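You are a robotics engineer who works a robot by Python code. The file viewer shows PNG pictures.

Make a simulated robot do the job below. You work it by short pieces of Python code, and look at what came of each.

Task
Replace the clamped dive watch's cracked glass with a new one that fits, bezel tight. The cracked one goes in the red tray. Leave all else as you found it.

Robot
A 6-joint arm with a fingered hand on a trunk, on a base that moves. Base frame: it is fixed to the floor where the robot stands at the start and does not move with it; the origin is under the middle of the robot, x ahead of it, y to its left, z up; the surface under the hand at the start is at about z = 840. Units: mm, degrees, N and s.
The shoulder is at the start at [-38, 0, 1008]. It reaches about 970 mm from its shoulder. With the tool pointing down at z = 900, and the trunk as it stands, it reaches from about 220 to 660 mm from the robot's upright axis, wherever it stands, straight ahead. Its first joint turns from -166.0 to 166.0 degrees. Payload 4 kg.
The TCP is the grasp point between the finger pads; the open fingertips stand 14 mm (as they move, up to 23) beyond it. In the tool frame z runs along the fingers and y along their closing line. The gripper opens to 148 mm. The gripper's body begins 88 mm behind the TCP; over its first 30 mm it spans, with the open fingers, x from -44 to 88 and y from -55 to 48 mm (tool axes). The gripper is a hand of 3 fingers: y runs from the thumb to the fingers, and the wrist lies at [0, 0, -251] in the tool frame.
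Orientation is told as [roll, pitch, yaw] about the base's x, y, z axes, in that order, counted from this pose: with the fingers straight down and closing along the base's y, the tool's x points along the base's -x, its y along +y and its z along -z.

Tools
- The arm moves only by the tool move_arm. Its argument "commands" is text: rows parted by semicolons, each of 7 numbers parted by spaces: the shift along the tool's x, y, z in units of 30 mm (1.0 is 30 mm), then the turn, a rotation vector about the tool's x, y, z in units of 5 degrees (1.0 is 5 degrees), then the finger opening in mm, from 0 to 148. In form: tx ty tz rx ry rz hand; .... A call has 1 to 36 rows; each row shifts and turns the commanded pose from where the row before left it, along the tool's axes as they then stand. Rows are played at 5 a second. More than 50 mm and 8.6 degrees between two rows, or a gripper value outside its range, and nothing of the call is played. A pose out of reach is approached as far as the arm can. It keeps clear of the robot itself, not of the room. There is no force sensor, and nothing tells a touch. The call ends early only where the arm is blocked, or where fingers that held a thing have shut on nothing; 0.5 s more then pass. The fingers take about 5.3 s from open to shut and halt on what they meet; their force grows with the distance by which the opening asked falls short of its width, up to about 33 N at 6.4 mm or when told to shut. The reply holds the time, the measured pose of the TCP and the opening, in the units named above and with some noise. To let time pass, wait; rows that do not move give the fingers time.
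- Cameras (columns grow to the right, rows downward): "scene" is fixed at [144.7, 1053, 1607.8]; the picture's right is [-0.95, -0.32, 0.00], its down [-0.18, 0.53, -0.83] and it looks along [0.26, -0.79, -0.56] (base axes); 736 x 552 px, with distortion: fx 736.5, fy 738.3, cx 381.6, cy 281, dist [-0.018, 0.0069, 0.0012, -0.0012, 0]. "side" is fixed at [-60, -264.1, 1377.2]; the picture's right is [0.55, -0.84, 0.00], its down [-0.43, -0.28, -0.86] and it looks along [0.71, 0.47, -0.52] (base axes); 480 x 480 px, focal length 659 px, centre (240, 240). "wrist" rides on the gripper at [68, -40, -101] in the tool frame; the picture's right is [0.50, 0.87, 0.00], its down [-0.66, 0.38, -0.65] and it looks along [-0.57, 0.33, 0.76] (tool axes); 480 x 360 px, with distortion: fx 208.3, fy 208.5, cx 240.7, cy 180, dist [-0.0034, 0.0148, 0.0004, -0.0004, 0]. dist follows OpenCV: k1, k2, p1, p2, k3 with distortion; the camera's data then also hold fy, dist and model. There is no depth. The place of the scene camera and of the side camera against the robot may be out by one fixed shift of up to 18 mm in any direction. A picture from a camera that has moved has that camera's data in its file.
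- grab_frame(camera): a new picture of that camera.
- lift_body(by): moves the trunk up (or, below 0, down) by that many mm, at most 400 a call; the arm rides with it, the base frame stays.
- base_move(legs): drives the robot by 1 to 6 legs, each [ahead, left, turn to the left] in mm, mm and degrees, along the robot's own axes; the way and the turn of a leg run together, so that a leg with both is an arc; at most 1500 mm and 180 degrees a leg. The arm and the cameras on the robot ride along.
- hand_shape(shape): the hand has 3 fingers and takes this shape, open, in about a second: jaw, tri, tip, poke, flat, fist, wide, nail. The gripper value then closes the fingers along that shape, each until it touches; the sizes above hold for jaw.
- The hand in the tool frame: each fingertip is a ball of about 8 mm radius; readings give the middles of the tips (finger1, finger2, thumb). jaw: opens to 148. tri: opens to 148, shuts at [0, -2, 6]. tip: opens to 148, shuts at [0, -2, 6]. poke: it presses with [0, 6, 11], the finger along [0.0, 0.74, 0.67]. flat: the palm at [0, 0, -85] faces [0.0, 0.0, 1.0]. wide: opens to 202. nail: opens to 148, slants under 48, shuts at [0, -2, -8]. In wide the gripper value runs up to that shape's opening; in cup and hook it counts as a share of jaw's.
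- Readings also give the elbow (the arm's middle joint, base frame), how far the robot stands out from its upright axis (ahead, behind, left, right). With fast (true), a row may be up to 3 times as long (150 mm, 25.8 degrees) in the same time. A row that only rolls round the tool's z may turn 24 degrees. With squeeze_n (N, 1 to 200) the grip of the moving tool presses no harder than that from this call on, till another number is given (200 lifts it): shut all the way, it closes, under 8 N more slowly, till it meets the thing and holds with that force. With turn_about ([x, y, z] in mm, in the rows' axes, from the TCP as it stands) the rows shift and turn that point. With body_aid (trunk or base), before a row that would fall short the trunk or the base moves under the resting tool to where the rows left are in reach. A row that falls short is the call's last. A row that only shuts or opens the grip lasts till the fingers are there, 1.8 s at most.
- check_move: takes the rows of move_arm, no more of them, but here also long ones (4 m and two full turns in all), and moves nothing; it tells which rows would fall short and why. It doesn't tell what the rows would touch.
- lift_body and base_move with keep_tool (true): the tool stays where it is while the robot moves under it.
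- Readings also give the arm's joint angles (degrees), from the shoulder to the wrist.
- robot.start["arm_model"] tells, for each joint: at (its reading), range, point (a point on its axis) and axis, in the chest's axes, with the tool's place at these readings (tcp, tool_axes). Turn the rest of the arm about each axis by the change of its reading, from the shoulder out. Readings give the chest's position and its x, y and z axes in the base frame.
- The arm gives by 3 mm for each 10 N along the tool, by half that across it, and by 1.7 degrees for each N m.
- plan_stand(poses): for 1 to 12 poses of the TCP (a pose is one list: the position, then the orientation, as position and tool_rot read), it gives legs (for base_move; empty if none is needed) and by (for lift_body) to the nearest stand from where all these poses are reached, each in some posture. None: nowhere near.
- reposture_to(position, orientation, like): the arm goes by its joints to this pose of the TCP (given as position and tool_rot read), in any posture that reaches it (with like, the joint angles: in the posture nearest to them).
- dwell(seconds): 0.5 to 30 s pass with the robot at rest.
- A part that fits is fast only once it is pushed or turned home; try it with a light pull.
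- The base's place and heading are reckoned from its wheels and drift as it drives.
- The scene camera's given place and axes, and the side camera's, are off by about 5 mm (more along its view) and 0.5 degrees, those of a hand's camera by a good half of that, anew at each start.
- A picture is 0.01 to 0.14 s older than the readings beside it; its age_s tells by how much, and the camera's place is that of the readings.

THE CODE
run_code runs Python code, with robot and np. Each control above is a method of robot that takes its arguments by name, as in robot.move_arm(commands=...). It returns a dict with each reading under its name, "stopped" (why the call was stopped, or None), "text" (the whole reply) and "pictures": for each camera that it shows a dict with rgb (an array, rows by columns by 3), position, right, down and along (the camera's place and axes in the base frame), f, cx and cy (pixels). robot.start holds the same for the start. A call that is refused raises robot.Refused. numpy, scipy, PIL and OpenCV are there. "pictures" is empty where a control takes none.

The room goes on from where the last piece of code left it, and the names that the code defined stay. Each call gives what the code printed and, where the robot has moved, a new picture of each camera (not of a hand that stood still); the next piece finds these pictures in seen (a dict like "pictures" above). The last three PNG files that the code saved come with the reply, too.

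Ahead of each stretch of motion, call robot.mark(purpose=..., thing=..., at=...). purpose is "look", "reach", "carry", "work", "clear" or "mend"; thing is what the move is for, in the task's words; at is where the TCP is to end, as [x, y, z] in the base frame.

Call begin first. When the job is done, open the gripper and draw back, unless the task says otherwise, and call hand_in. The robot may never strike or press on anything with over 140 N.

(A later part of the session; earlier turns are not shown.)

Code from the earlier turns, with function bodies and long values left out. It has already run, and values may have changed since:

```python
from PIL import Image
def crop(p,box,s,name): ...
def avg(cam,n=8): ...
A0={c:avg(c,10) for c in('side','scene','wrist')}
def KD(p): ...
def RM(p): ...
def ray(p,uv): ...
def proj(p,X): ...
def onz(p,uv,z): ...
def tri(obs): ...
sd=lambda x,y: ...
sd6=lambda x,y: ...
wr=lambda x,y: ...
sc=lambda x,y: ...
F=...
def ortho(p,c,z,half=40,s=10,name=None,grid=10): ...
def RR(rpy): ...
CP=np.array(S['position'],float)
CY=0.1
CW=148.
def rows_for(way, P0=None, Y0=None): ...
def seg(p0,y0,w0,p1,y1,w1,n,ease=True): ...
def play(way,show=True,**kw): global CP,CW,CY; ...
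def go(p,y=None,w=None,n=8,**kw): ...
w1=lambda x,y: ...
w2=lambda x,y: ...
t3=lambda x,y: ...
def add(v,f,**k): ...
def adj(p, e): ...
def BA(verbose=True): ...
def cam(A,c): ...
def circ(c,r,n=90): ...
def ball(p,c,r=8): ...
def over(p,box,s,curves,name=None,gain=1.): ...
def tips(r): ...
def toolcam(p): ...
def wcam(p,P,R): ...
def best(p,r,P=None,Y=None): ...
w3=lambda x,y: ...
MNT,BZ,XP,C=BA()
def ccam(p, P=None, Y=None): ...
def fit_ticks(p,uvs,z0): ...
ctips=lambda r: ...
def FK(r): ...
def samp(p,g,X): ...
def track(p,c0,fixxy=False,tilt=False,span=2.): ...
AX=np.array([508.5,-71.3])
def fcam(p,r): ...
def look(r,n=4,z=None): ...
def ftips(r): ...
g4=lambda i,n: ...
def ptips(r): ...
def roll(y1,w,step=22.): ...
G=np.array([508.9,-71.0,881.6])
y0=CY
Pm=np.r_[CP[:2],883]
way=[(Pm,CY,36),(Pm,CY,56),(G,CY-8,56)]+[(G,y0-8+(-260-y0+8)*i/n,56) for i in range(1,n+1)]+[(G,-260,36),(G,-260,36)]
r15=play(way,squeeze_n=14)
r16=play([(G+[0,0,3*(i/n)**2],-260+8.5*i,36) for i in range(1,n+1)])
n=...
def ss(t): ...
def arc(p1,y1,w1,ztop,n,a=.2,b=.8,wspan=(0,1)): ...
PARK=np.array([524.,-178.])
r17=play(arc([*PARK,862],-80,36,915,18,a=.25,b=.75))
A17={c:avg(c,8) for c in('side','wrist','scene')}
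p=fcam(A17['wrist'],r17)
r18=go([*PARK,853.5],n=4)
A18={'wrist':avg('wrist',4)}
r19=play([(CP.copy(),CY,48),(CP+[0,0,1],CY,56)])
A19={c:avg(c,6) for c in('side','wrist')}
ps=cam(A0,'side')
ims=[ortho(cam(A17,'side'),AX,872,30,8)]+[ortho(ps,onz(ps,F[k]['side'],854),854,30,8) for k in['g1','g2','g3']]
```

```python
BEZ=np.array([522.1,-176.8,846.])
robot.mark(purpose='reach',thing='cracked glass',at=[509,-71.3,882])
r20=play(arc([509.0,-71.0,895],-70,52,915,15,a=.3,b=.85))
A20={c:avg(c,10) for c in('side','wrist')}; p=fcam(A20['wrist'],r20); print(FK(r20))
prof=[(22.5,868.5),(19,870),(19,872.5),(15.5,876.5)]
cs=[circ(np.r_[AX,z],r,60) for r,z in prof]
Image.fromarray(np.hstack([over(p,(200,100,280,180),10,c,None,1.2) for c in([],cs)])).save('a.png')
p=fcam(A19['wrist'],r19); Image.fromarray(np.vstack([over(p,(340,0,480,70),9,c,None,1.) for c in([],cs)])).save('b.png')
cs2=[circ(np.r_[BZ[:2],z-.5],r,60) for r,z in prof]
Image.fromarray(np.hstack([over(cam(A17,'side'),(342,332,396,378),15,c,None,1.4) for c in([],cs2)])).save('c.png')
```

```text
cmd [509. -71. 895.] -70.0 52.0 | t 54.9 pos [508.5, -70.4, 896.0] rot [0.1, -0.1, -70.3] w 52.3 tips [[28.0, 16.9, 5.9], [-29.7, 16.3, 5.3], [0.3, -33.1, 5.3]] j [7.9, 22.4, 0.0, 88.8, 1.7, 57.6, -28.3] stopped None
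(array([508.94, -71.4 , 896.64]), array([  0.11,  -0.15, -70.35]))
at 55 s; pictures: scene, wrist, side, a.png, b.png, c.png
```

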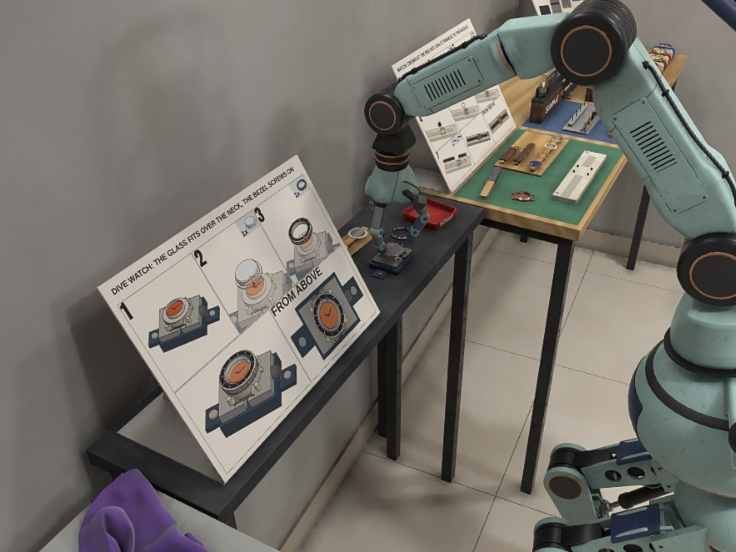

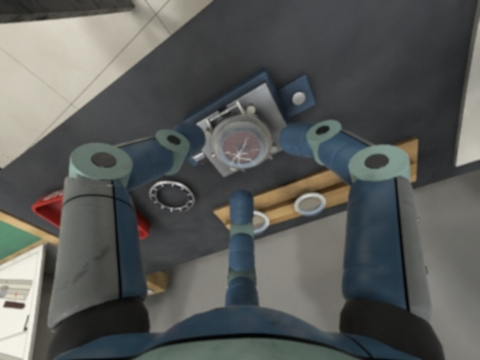

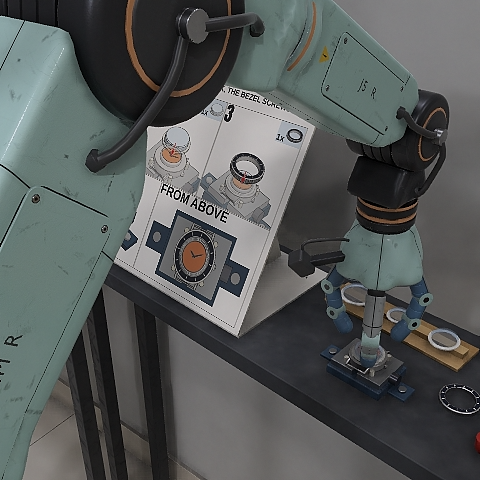

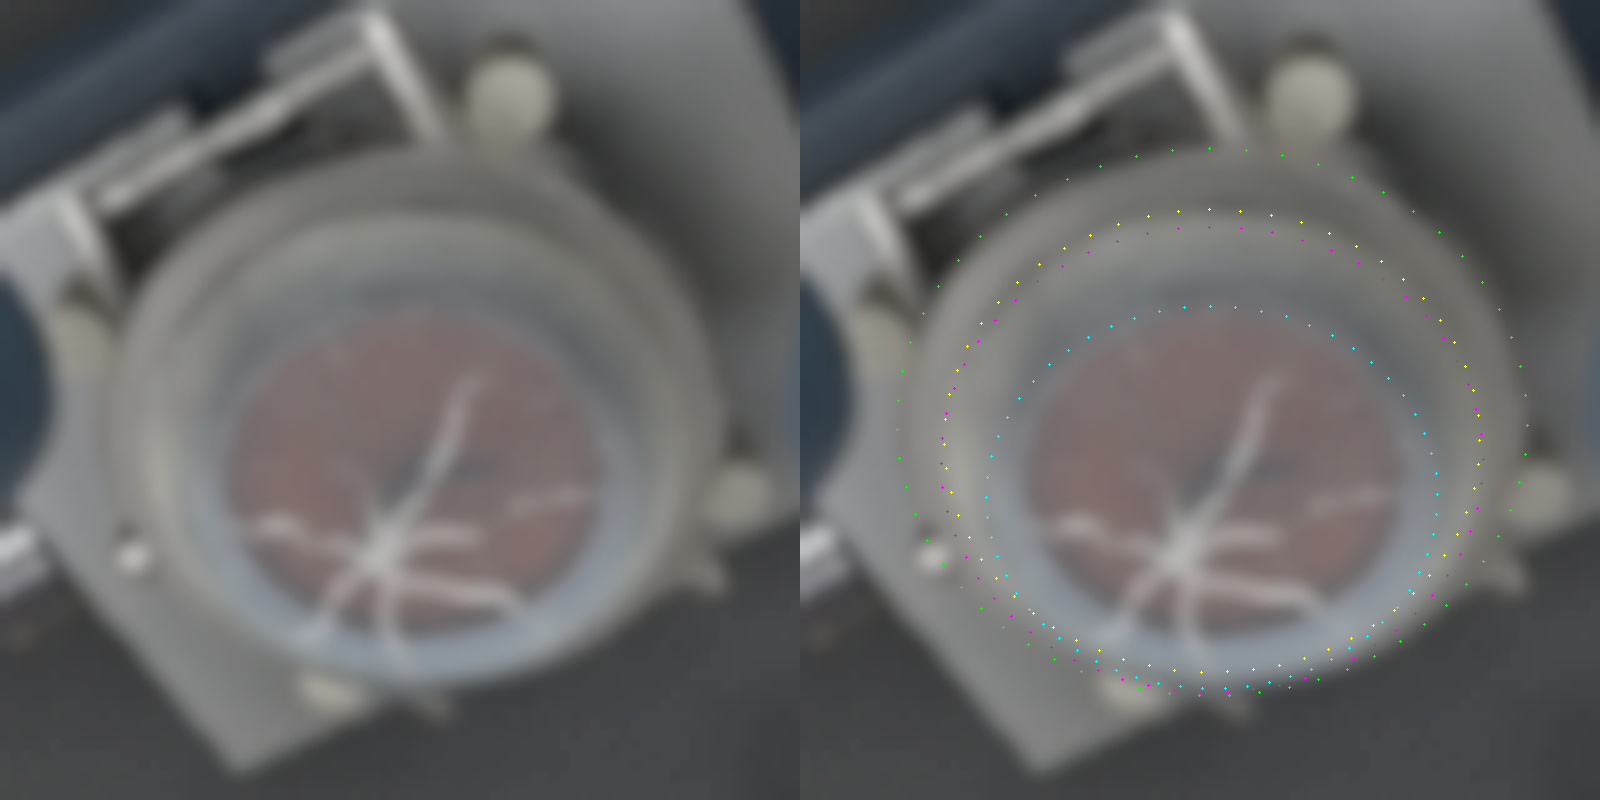

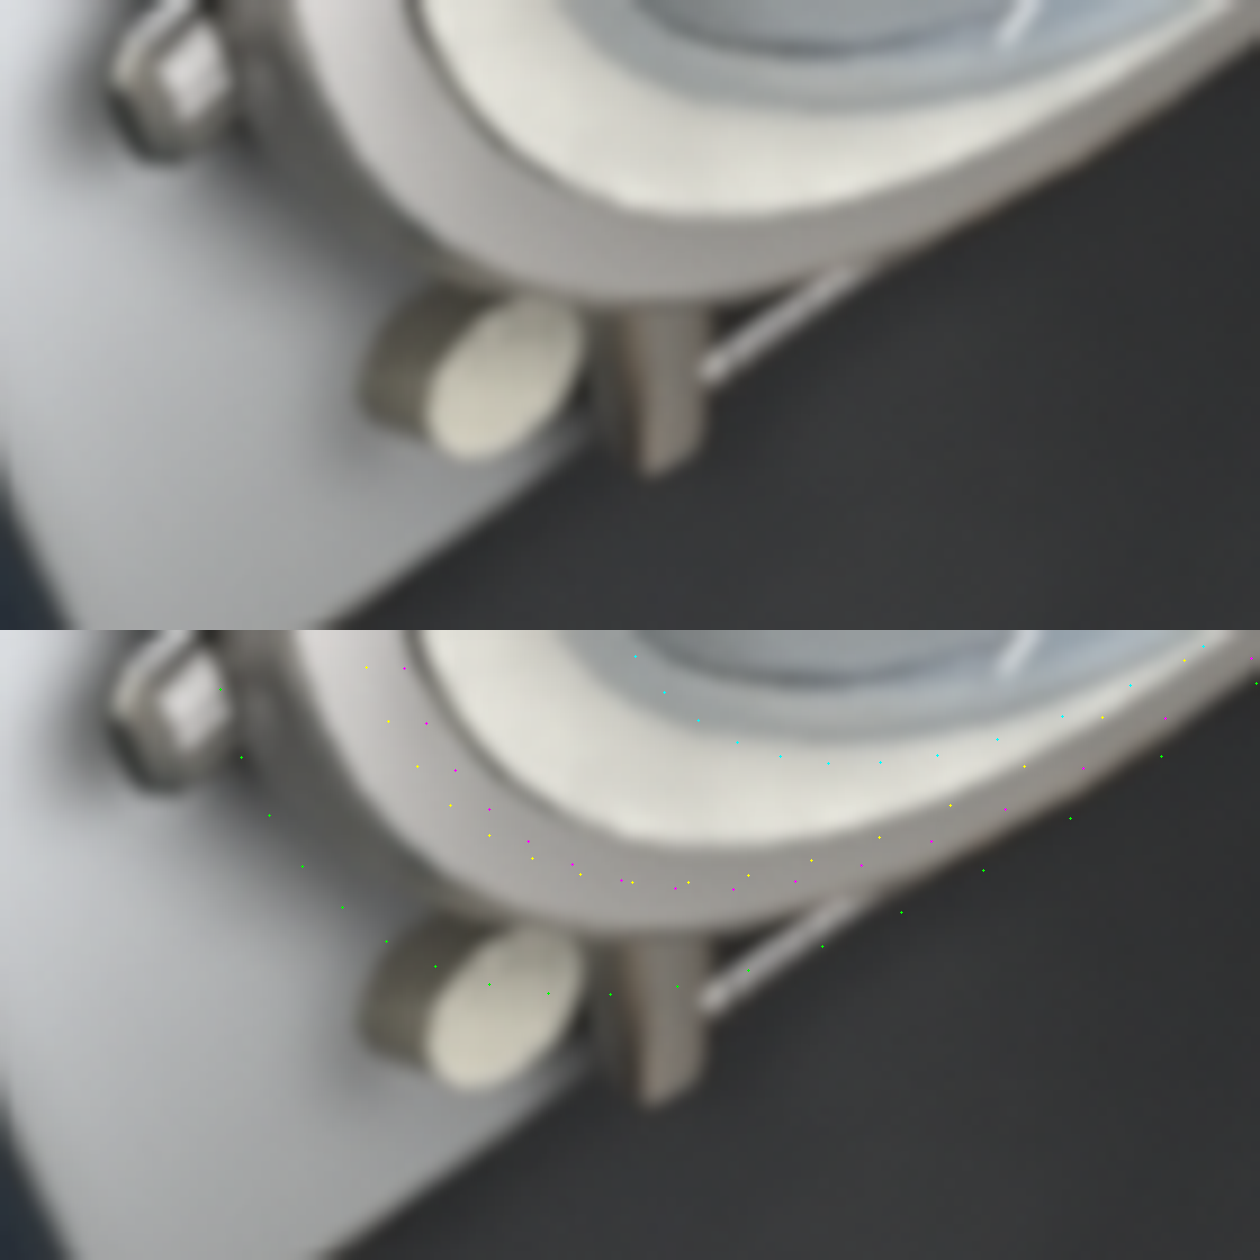

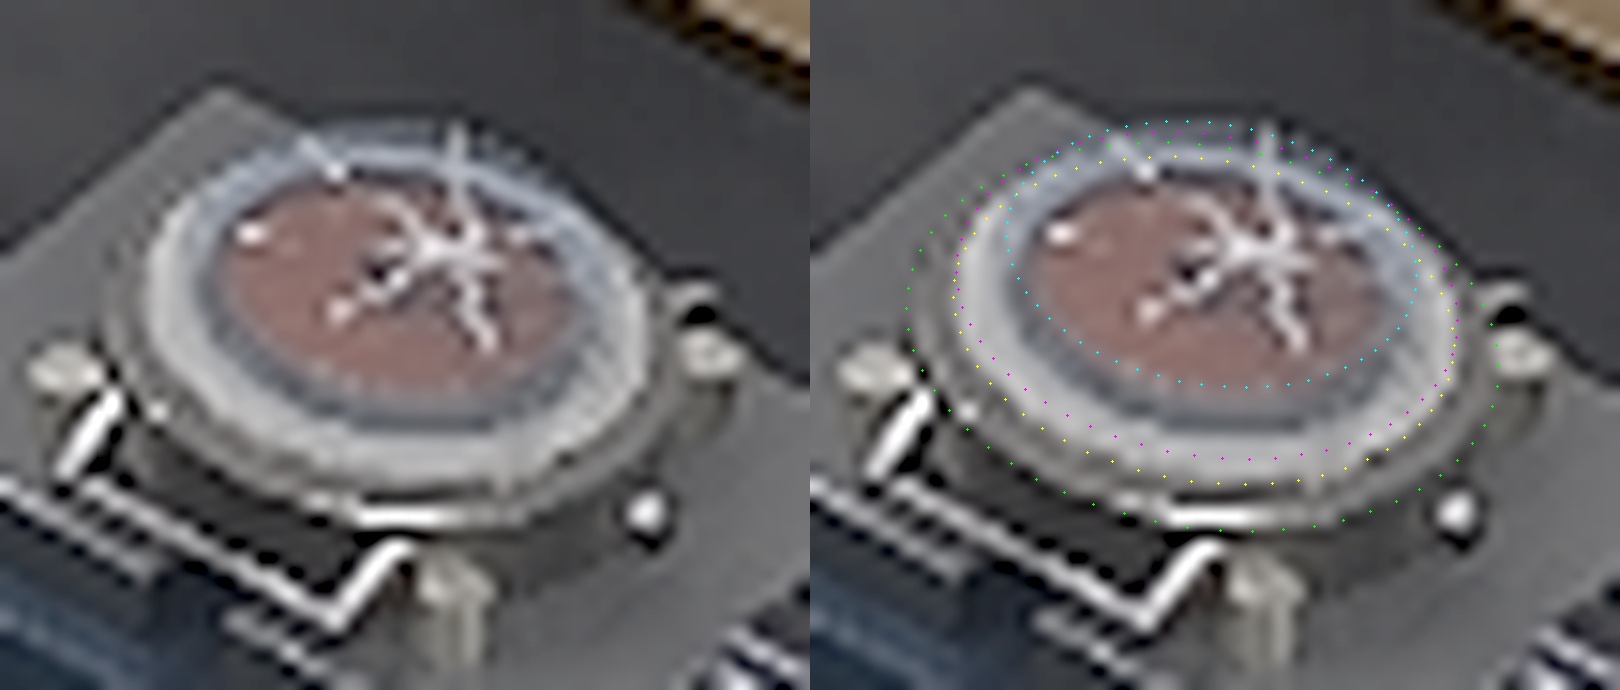

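```python
def look2(r,n=6,name='a.png',c=None,z=0,sbox=(325,310,415,390)):
    A={k:avg(k,n) for k in('side','wrist')}; A['r']=r; P,e=FK(r); p=fcam(A['wrist'],r); print('FK',P,e)
    Image.fromarray(np.hstack([over(p,(185,100,295,208),7,[],None,1.3)[:720],over(cam(A,'side'),sbox,9,[],None,1.4)])).save(name)
    return A
robot.mark(purpose='reach',thing='cracked glass',at=[508.8,-71.1,883.6])
r21=go([508.8,-71.1,883.6],-36,48,n=5); A21=look2(r21); ptips(r21)
```

```text
cmd [508.8 -71.1 883.6] -36.0 48.0 | t 56.3 pos [506.8, -72.3, 884.9] rot [0.1, 0.0, -36.0] w 47.1 tips [[26.9, 16.4, 6.2], [-27.7, 15.9, 6.4], [0.4, -31.6, 5.6]] j [8.0, 23.3, 0.0, 89.6, 1.9, 56.1, -62.9] stopped None
FK [507.77 -72.   883.68] [  0.02   0.04 -36.01]
tips r [31.16 31.29 32.6 ] ang [ 114.36   -7.55 -127.03] z [877.51 877.27 878.07]
at 56 s; pictures: scene, wrist, side, a.png
```

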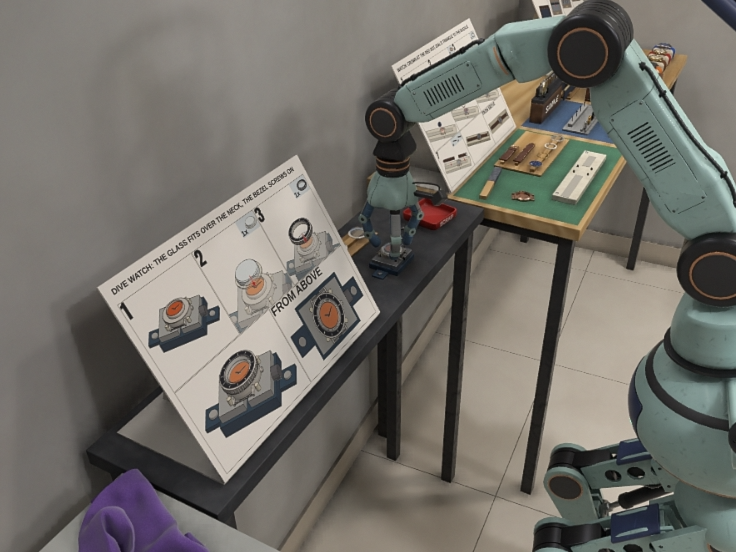

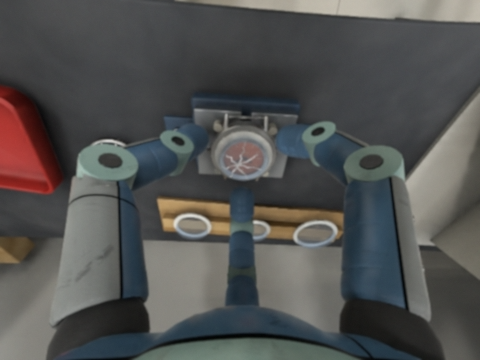

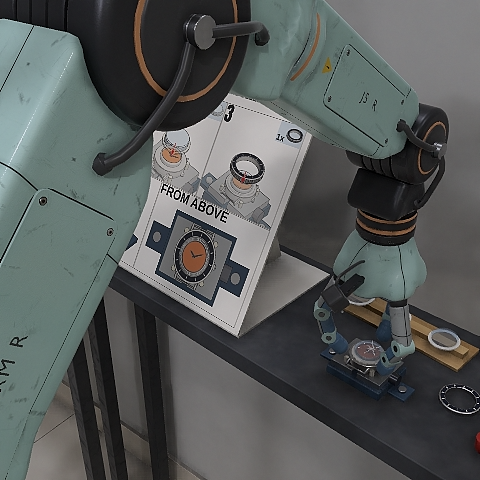

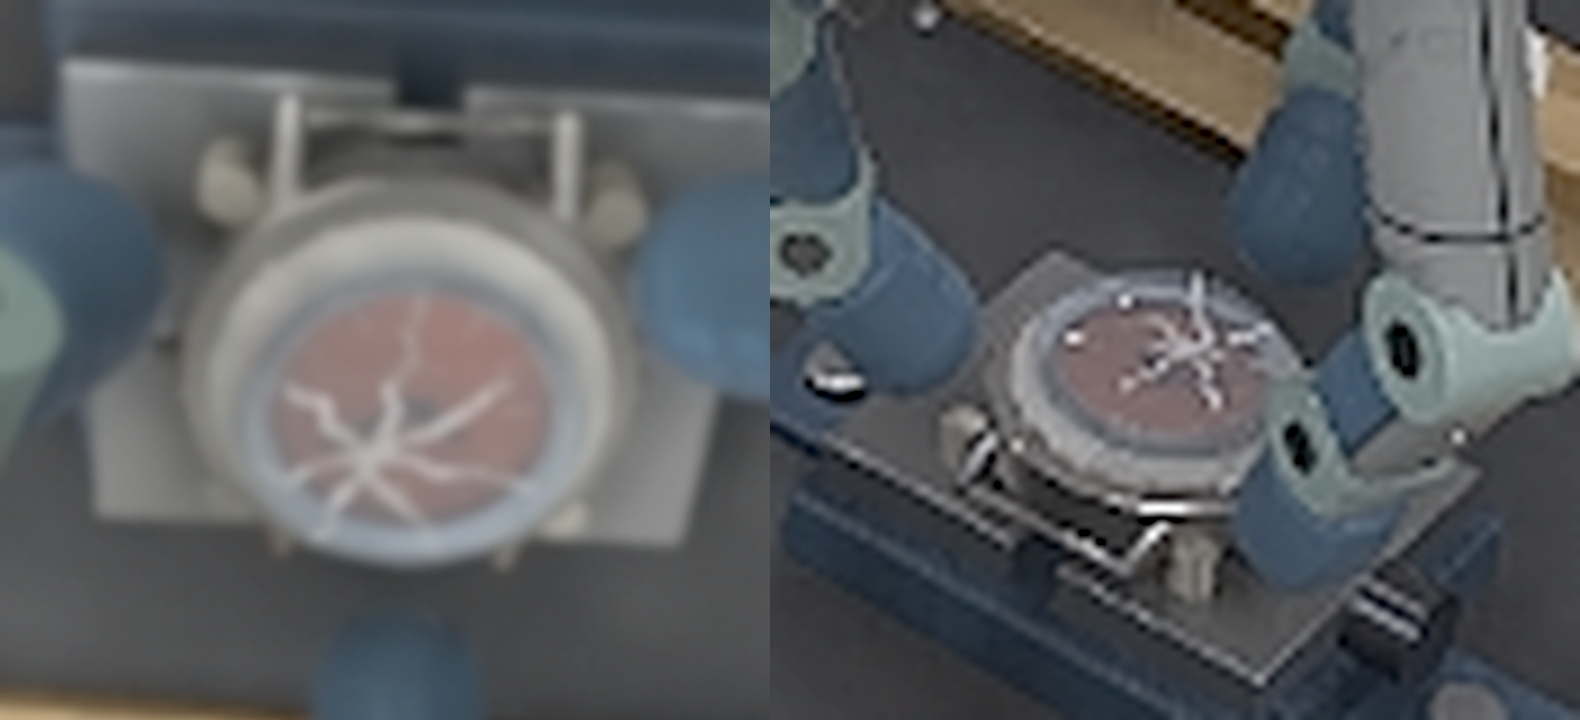

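```python
G=np.array([509.2,-70.7,883.4])
robot.mark(purpose='reach',thing='cracked glass',at=list(G))
r22=play([(G,CY,42),(G,CY,24),(G,CY,24)],squeeze_n=8); A22=look2(r22); ptips(r22)
```

```text
cmd [509.2 -70.7 883.4] -36.0 24 | t 57.9 pos [506.8, -71.9, 885.1] rot [0.0, 0.0, -36.2] w 29.3 tips [[20.9, 11.5, 6.3], [-21.7, 11.8, 5.7], [-0.3, -19.9, 5.8]] j [8.0, 23.3, 0.0, 89.5, 1.9, 56.3, -62.7] stopped None
FK [507.58 -71.44 884.84] [ -0.02   0.12 -36.2 ]
tips r [24.14 23.8  20.56] ang [ 117.12   -8.3  -127.23] z [878.58 879.09 879.04]
at 58 s; pictures: scene, wrist, side, a.png
```

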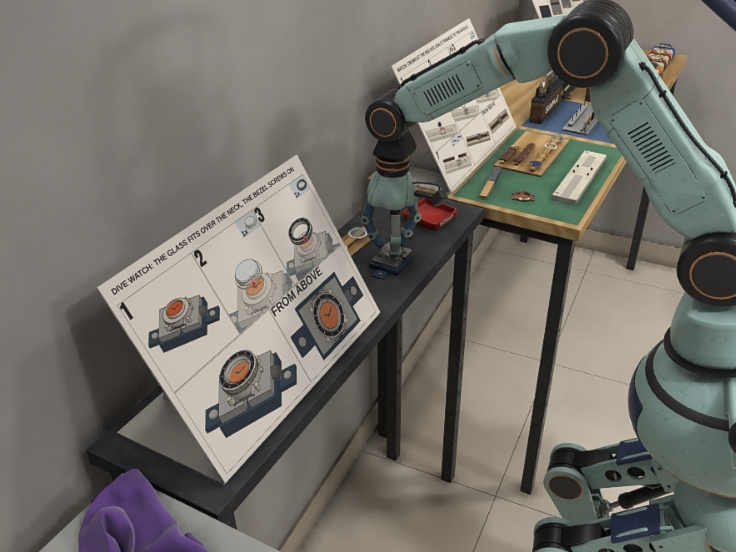

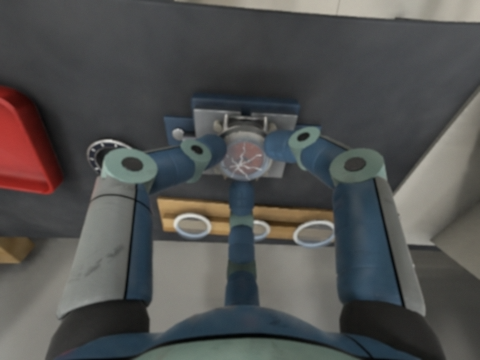

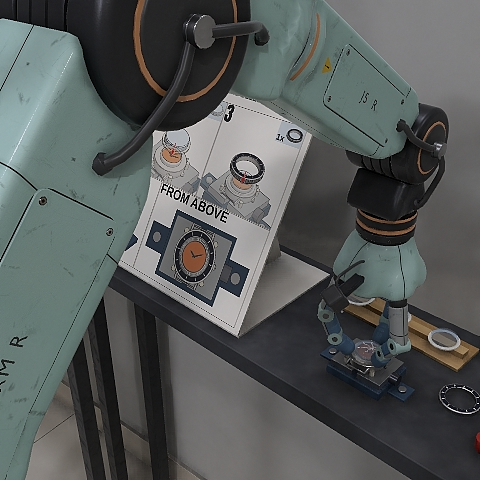

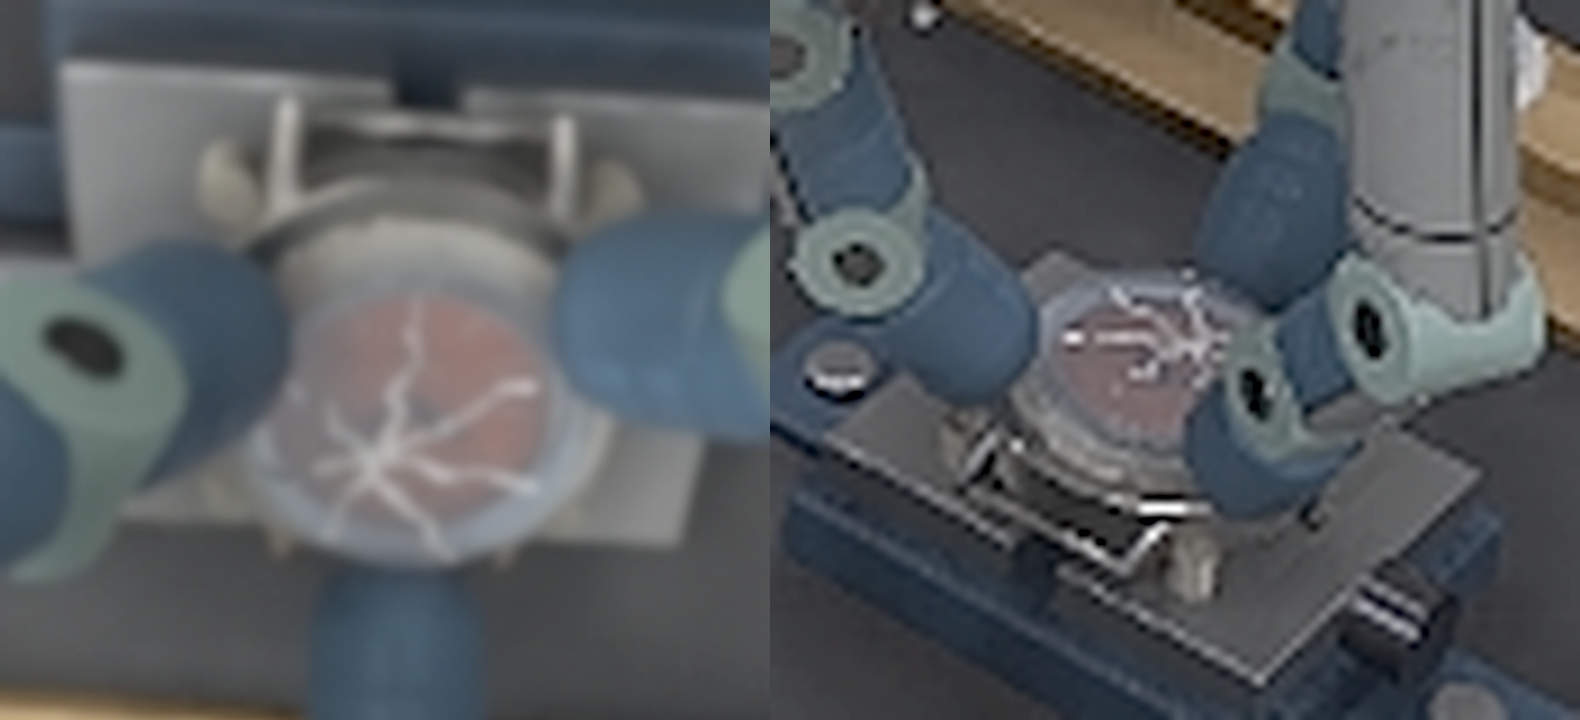

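```python
robot.mark(purpose='carry',thing='cracked glass',at=[486,-262,860])
r23=go(CP+[0,0,11],n=6); A23=look2(r23); ptips(r23)
```

```text
cmd [509.2 -70.7 894.4] -36.0 24.0 | t 59.4 pos [507.9, -70.1, 895.5] rot [0.1, -0.1, -36.2] w 23.9 tips [[16.3, 10.8, 6.1], [-17.3, 9.1, 5.8], [0.3, -19.0, 6.0]] j [7.9, 22.5, 0.0, 88.9, 1.9, 57.5, -62.6] stopped stopped in row 6: the held thing left the tool; the commanded pose is now the measured one
clock: 59.4
position: [507.9, -70.1, 895.5]
tool_rot: [0.1, -0.1, -36.2]
grip_width: 23.9
shape: jaw
fingertips: [[16.3, 10.8, 6.1], [-17.3, 9.1, 5.8], [0.3, -19.0, 6.0]]
joint angles: [7.9, 22.5, 0.0, 88.9, 1.9, 57.5, -62.6]
elbow: [199.5, -25.2, 1299.7]
joints allow a turn about the tool's z of: [230.0, -110.0]
trunk travel left (down, up): [-157.0, 159.0]
robot x, y, heading: [3.7, -3.2, -0.1]
stands out: [570.0, 315.0, 343.0, 260.0]
chest position: [-67.4, 0.1, 1014.5]
chest axes: [[0.9811, 0.0, -0.1934], [0.0, 1.0, 0.0], [0.1934, 0.0, 0.9811]]
stopped in row 6: the held thing left the tool; the commanded pose is now the measured one
FK [508.46 -70.18 895.63] [  0.1   -0.02 -36.17]
tips r [20.63 19.38 18.13] ang [ 109.3    -5.13 -129.31] z [889.54 889.85 889.6 ]
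at 59 s; pictures: scene, wrist, side, a.png
```

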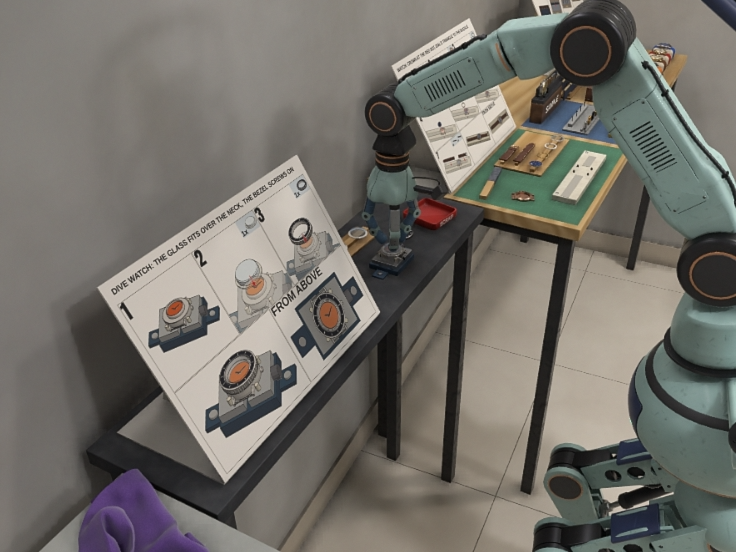

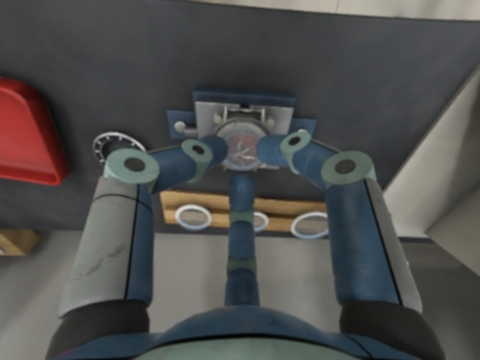

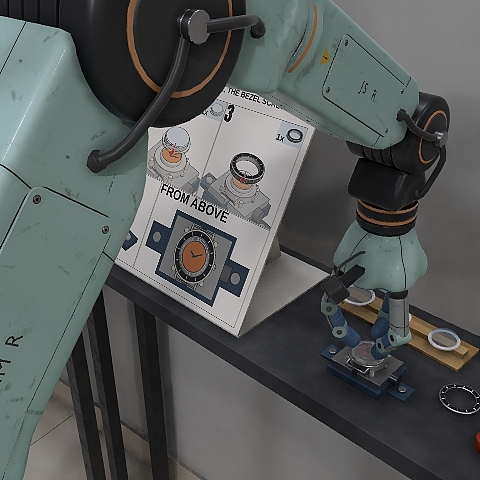

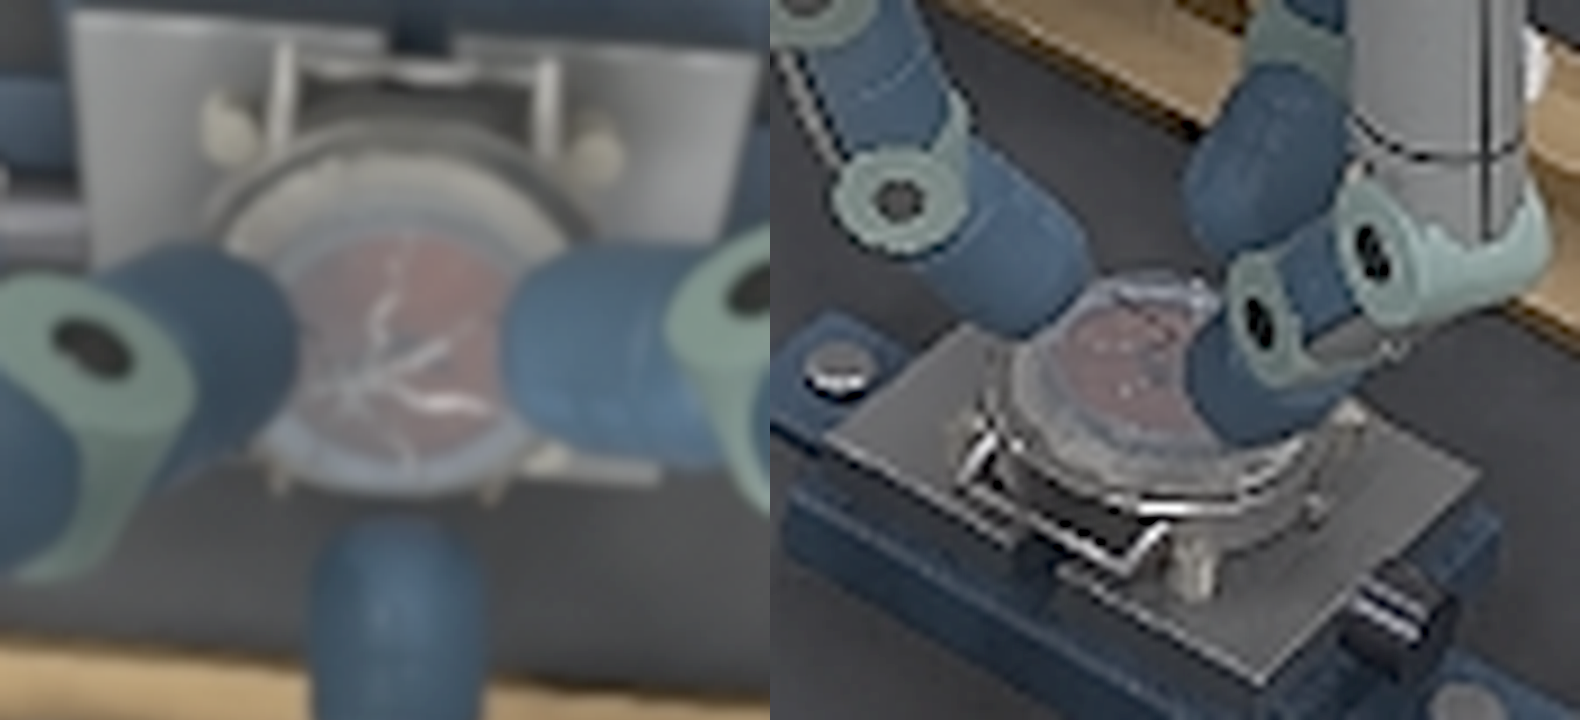

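```python
P,e=FK(r23); CP=(P*2+np.array(r23['position']))/3; CY=-36.2; print(CP)
robot.mark(purpose='mend',thing='cracked glass',at=list(CP))
rs=robot.hand_shape(shape='nail'); print(rs['text'],FK(rs))
r24=play([(CP.copy(),CY,47),(CP.copy(),CY,47)]); A24=look2(r24,sbox=(315,290,425,370))
```

```text
[508.27 -70.15 895.59]
clock: 60.3
position: [507.8, -70.1, 895.5]
tool_rot: [0.1, -0.1, -36.2]
grip_width: 137.7
shape: nail
fingertips: [[67.4, 38.8, 7.7], [-68.1, 39.5, 6.5], [0.6, -80.0, 7.2]]
joint angles: [7.9, 22.5, 0.0, 88.8, 1.9, 57.6, -62.6]
elbow: [199.5, -25.2, 1299.7]
trunk travel left (down, up): [-157.0, 159.0]
robot x, y, heading: [3.7, -3.2, -0.1]
stands out: [597.0, 315.0, 343.0, 260.0]
chest position: [-67.3, 0.1, 1014.5]
chest axes: [[0.9811, 0.0, -0.1934], [0.0, 1.0, 0.0], [0.1934, 0.0, 0.9811]] (array([508.83, -70.19, 896.18]), array([  0.1 ,  -0.02, -36.16]))
cmd [508.27 -70.15 895.59] -36.2 47 | t 63.1 pos [507.9, -70.1, 895.5] rot [0.1, -0.1, -36.2] w 47.7 tips [[26.8, 15.1, -8.1], [-27.6, 15.8, -8.0], [0.8, -31.9, -8.9]] j [7.9, 22.5, 0.0, 88.8, 1.9, 57.6, -62.6] stopped None
FK [508.83 -70.19 896.18] [  0.1   -0.02 -36.16]
at 63 s; pictures: scene, wrist, side, a.png
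```

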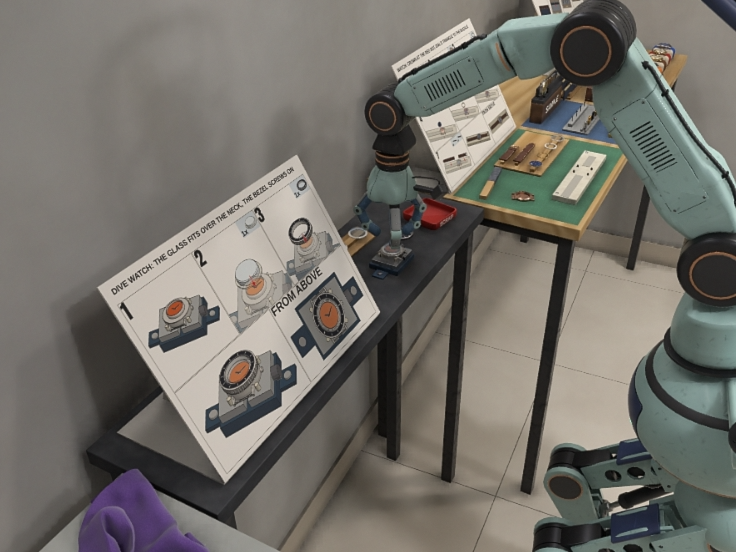

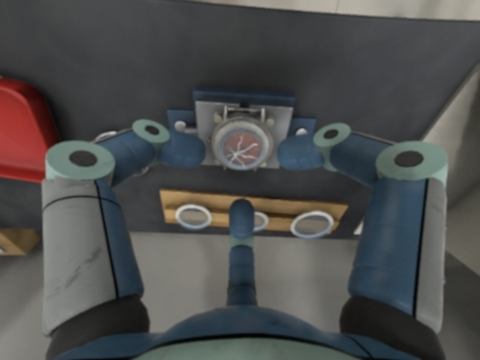

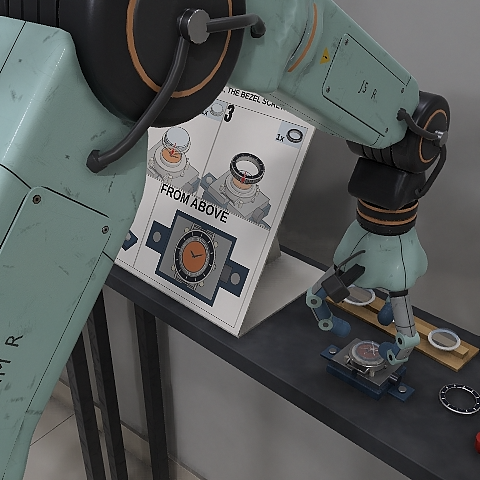

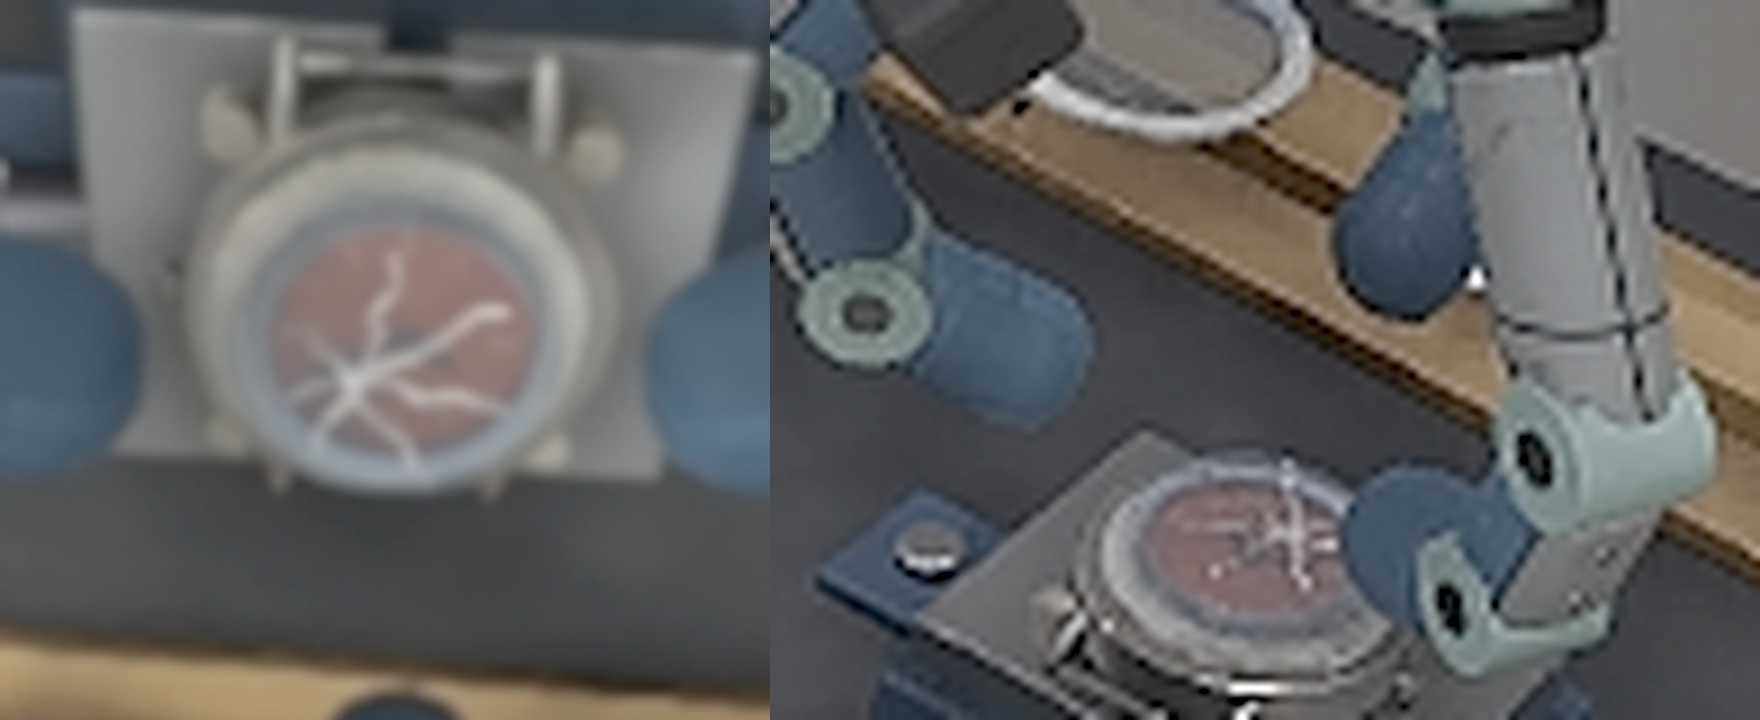

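```python
T=ftips(r24)
p=cam(A24,'side'); over(p,(312,300,422,385),11,[ball(p,t) for t in T],'a.png',1.6)
A24['scene']=avg('scene',10); p=cam(A24,'scene'); over(p,(348,190,438,275),12,[ball(p,t) for t in T],'b.png',1.6)
p=fcam(A24['wrist'],r24); over(p,(130,100,350,260),6,[ball(p,t) for t in T],'c.png',1.6)
```

```text
at 63 s; pictures: a.png, b.png, c.png
```

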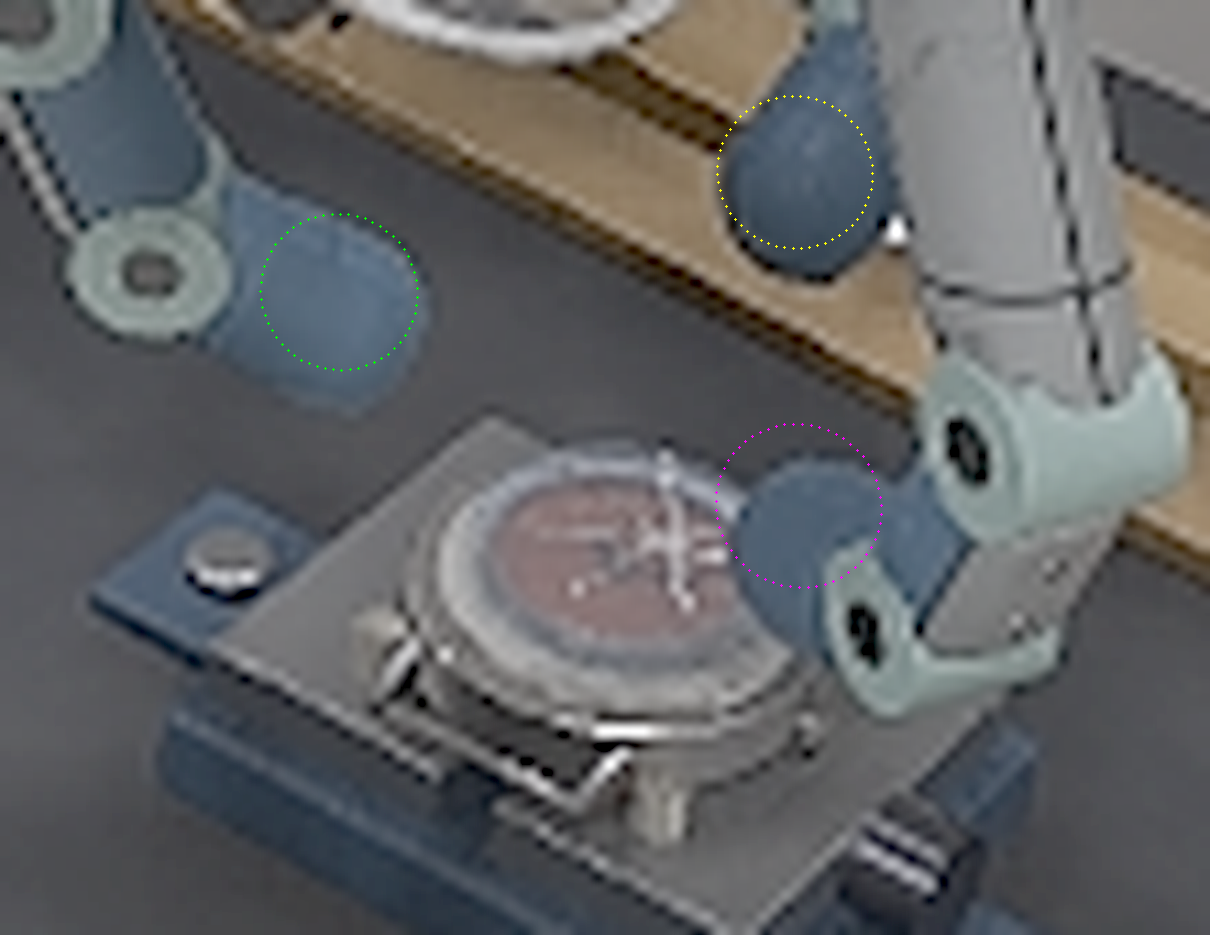

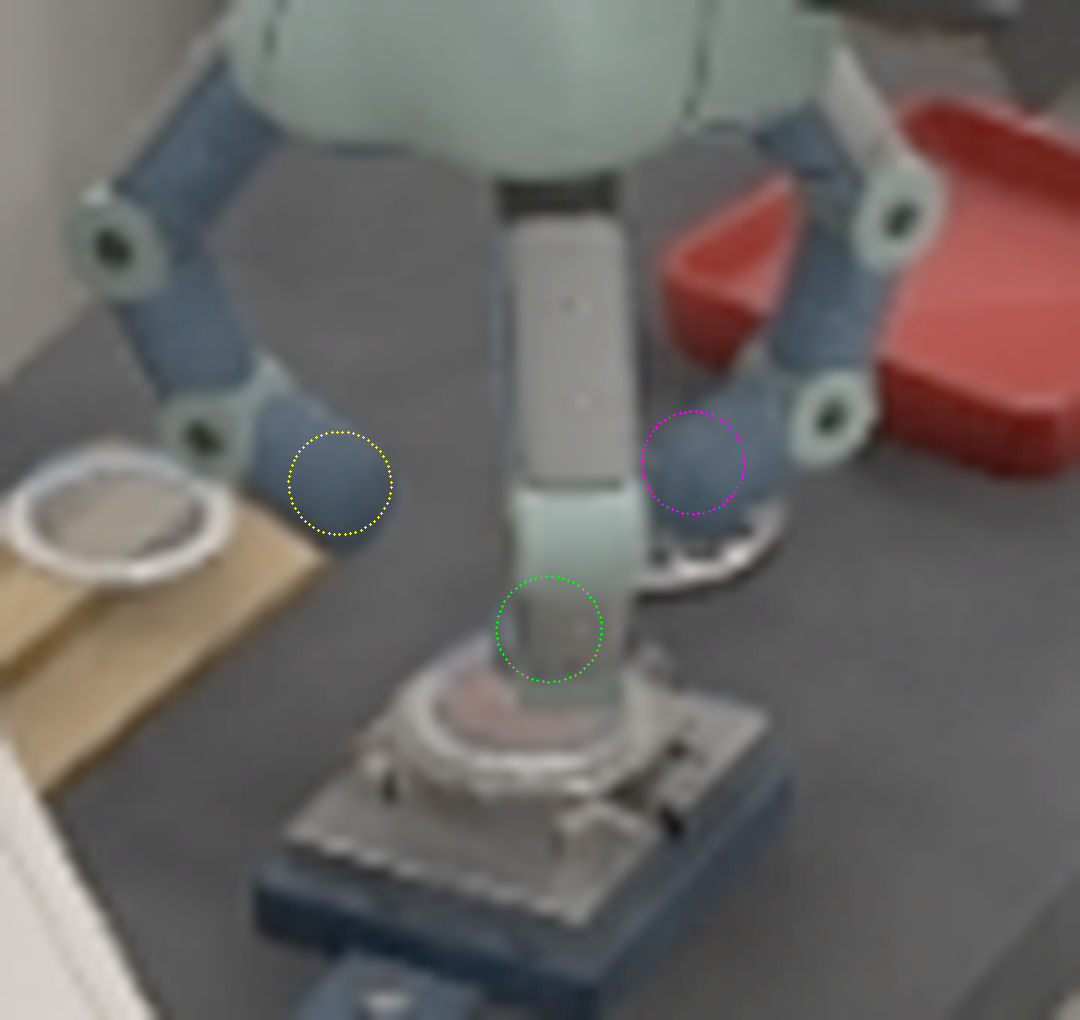

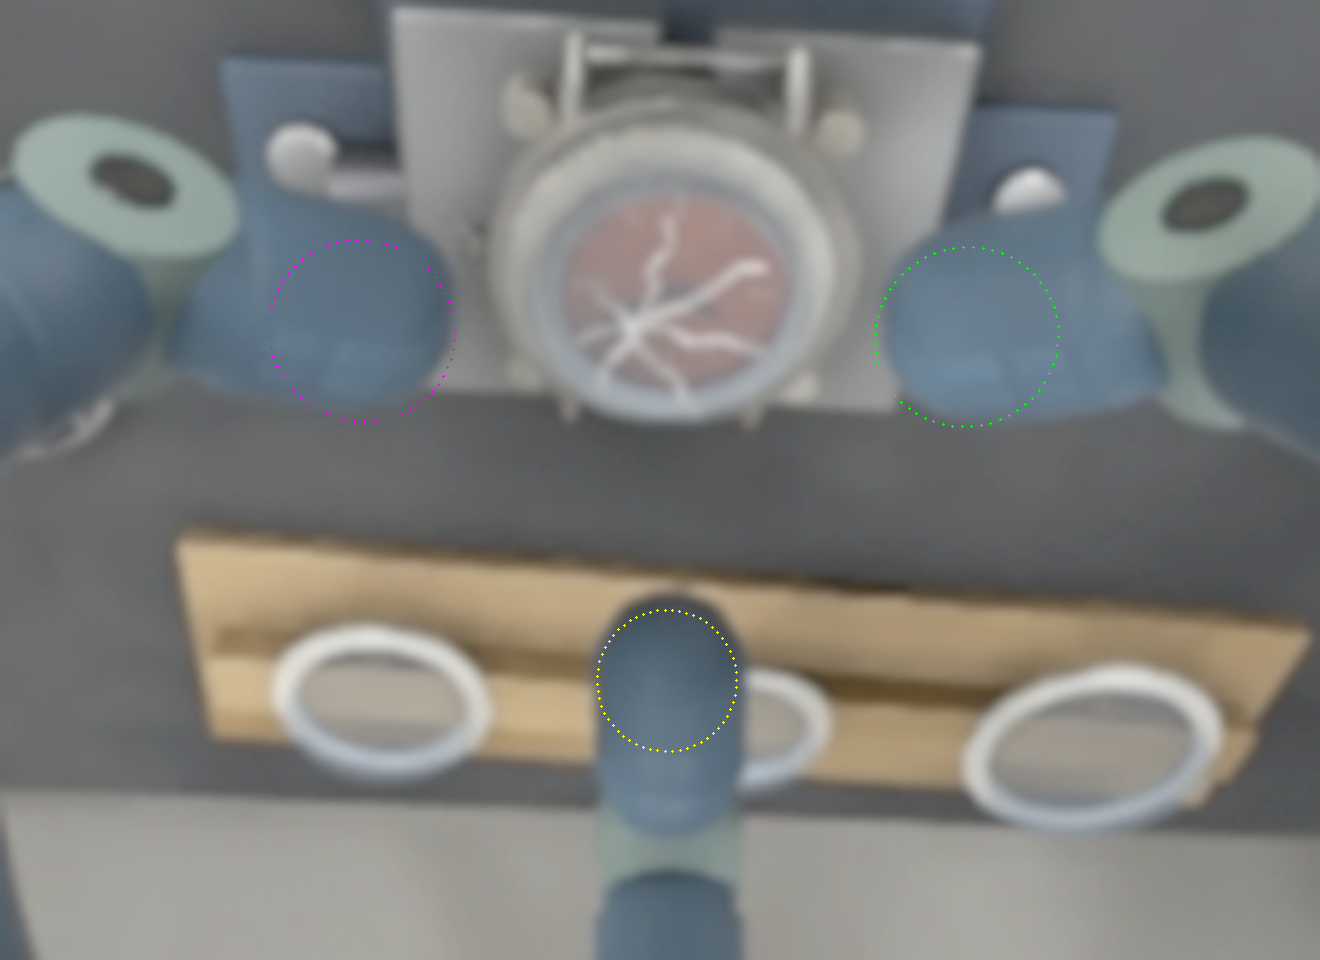

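```python
robot.mark(purpose='mend',thing='cracked glass',at=[508.8,-71.3,870.5])
r25=play([(p_,y_,41) for p_,y_,w_ in seg(CP,CY,CW,[508.9,-71.3,870.5],CY,41,9)]); A25=look2(r25); ptips(r25)
```

```text
cmd [508.9 -71.3 870.5] -36.2 41 | t 66.0 pos [509.4, -72.2, 870.9] rot [0.1, -0.1, -36.2] w 40.6 tips [[25.3, 14.8, -7.5], [-24.8, 14.5, -8.0], [0.0, -29.0, -7.9]] j [8.0, 24.6, 0.0, 89.8, 2.0, 54.6, -62.8] stopped None
FK [509.97 -71.92 870.61] [  0.06   0.07 -36.2 ]
tips r [28.16 30.27 28.68] ang [ 111.23   -6.8  -123.08] z [878.15 878.59 878.47]
at 66 s; pictures: scene, wrist, side, a.png
```

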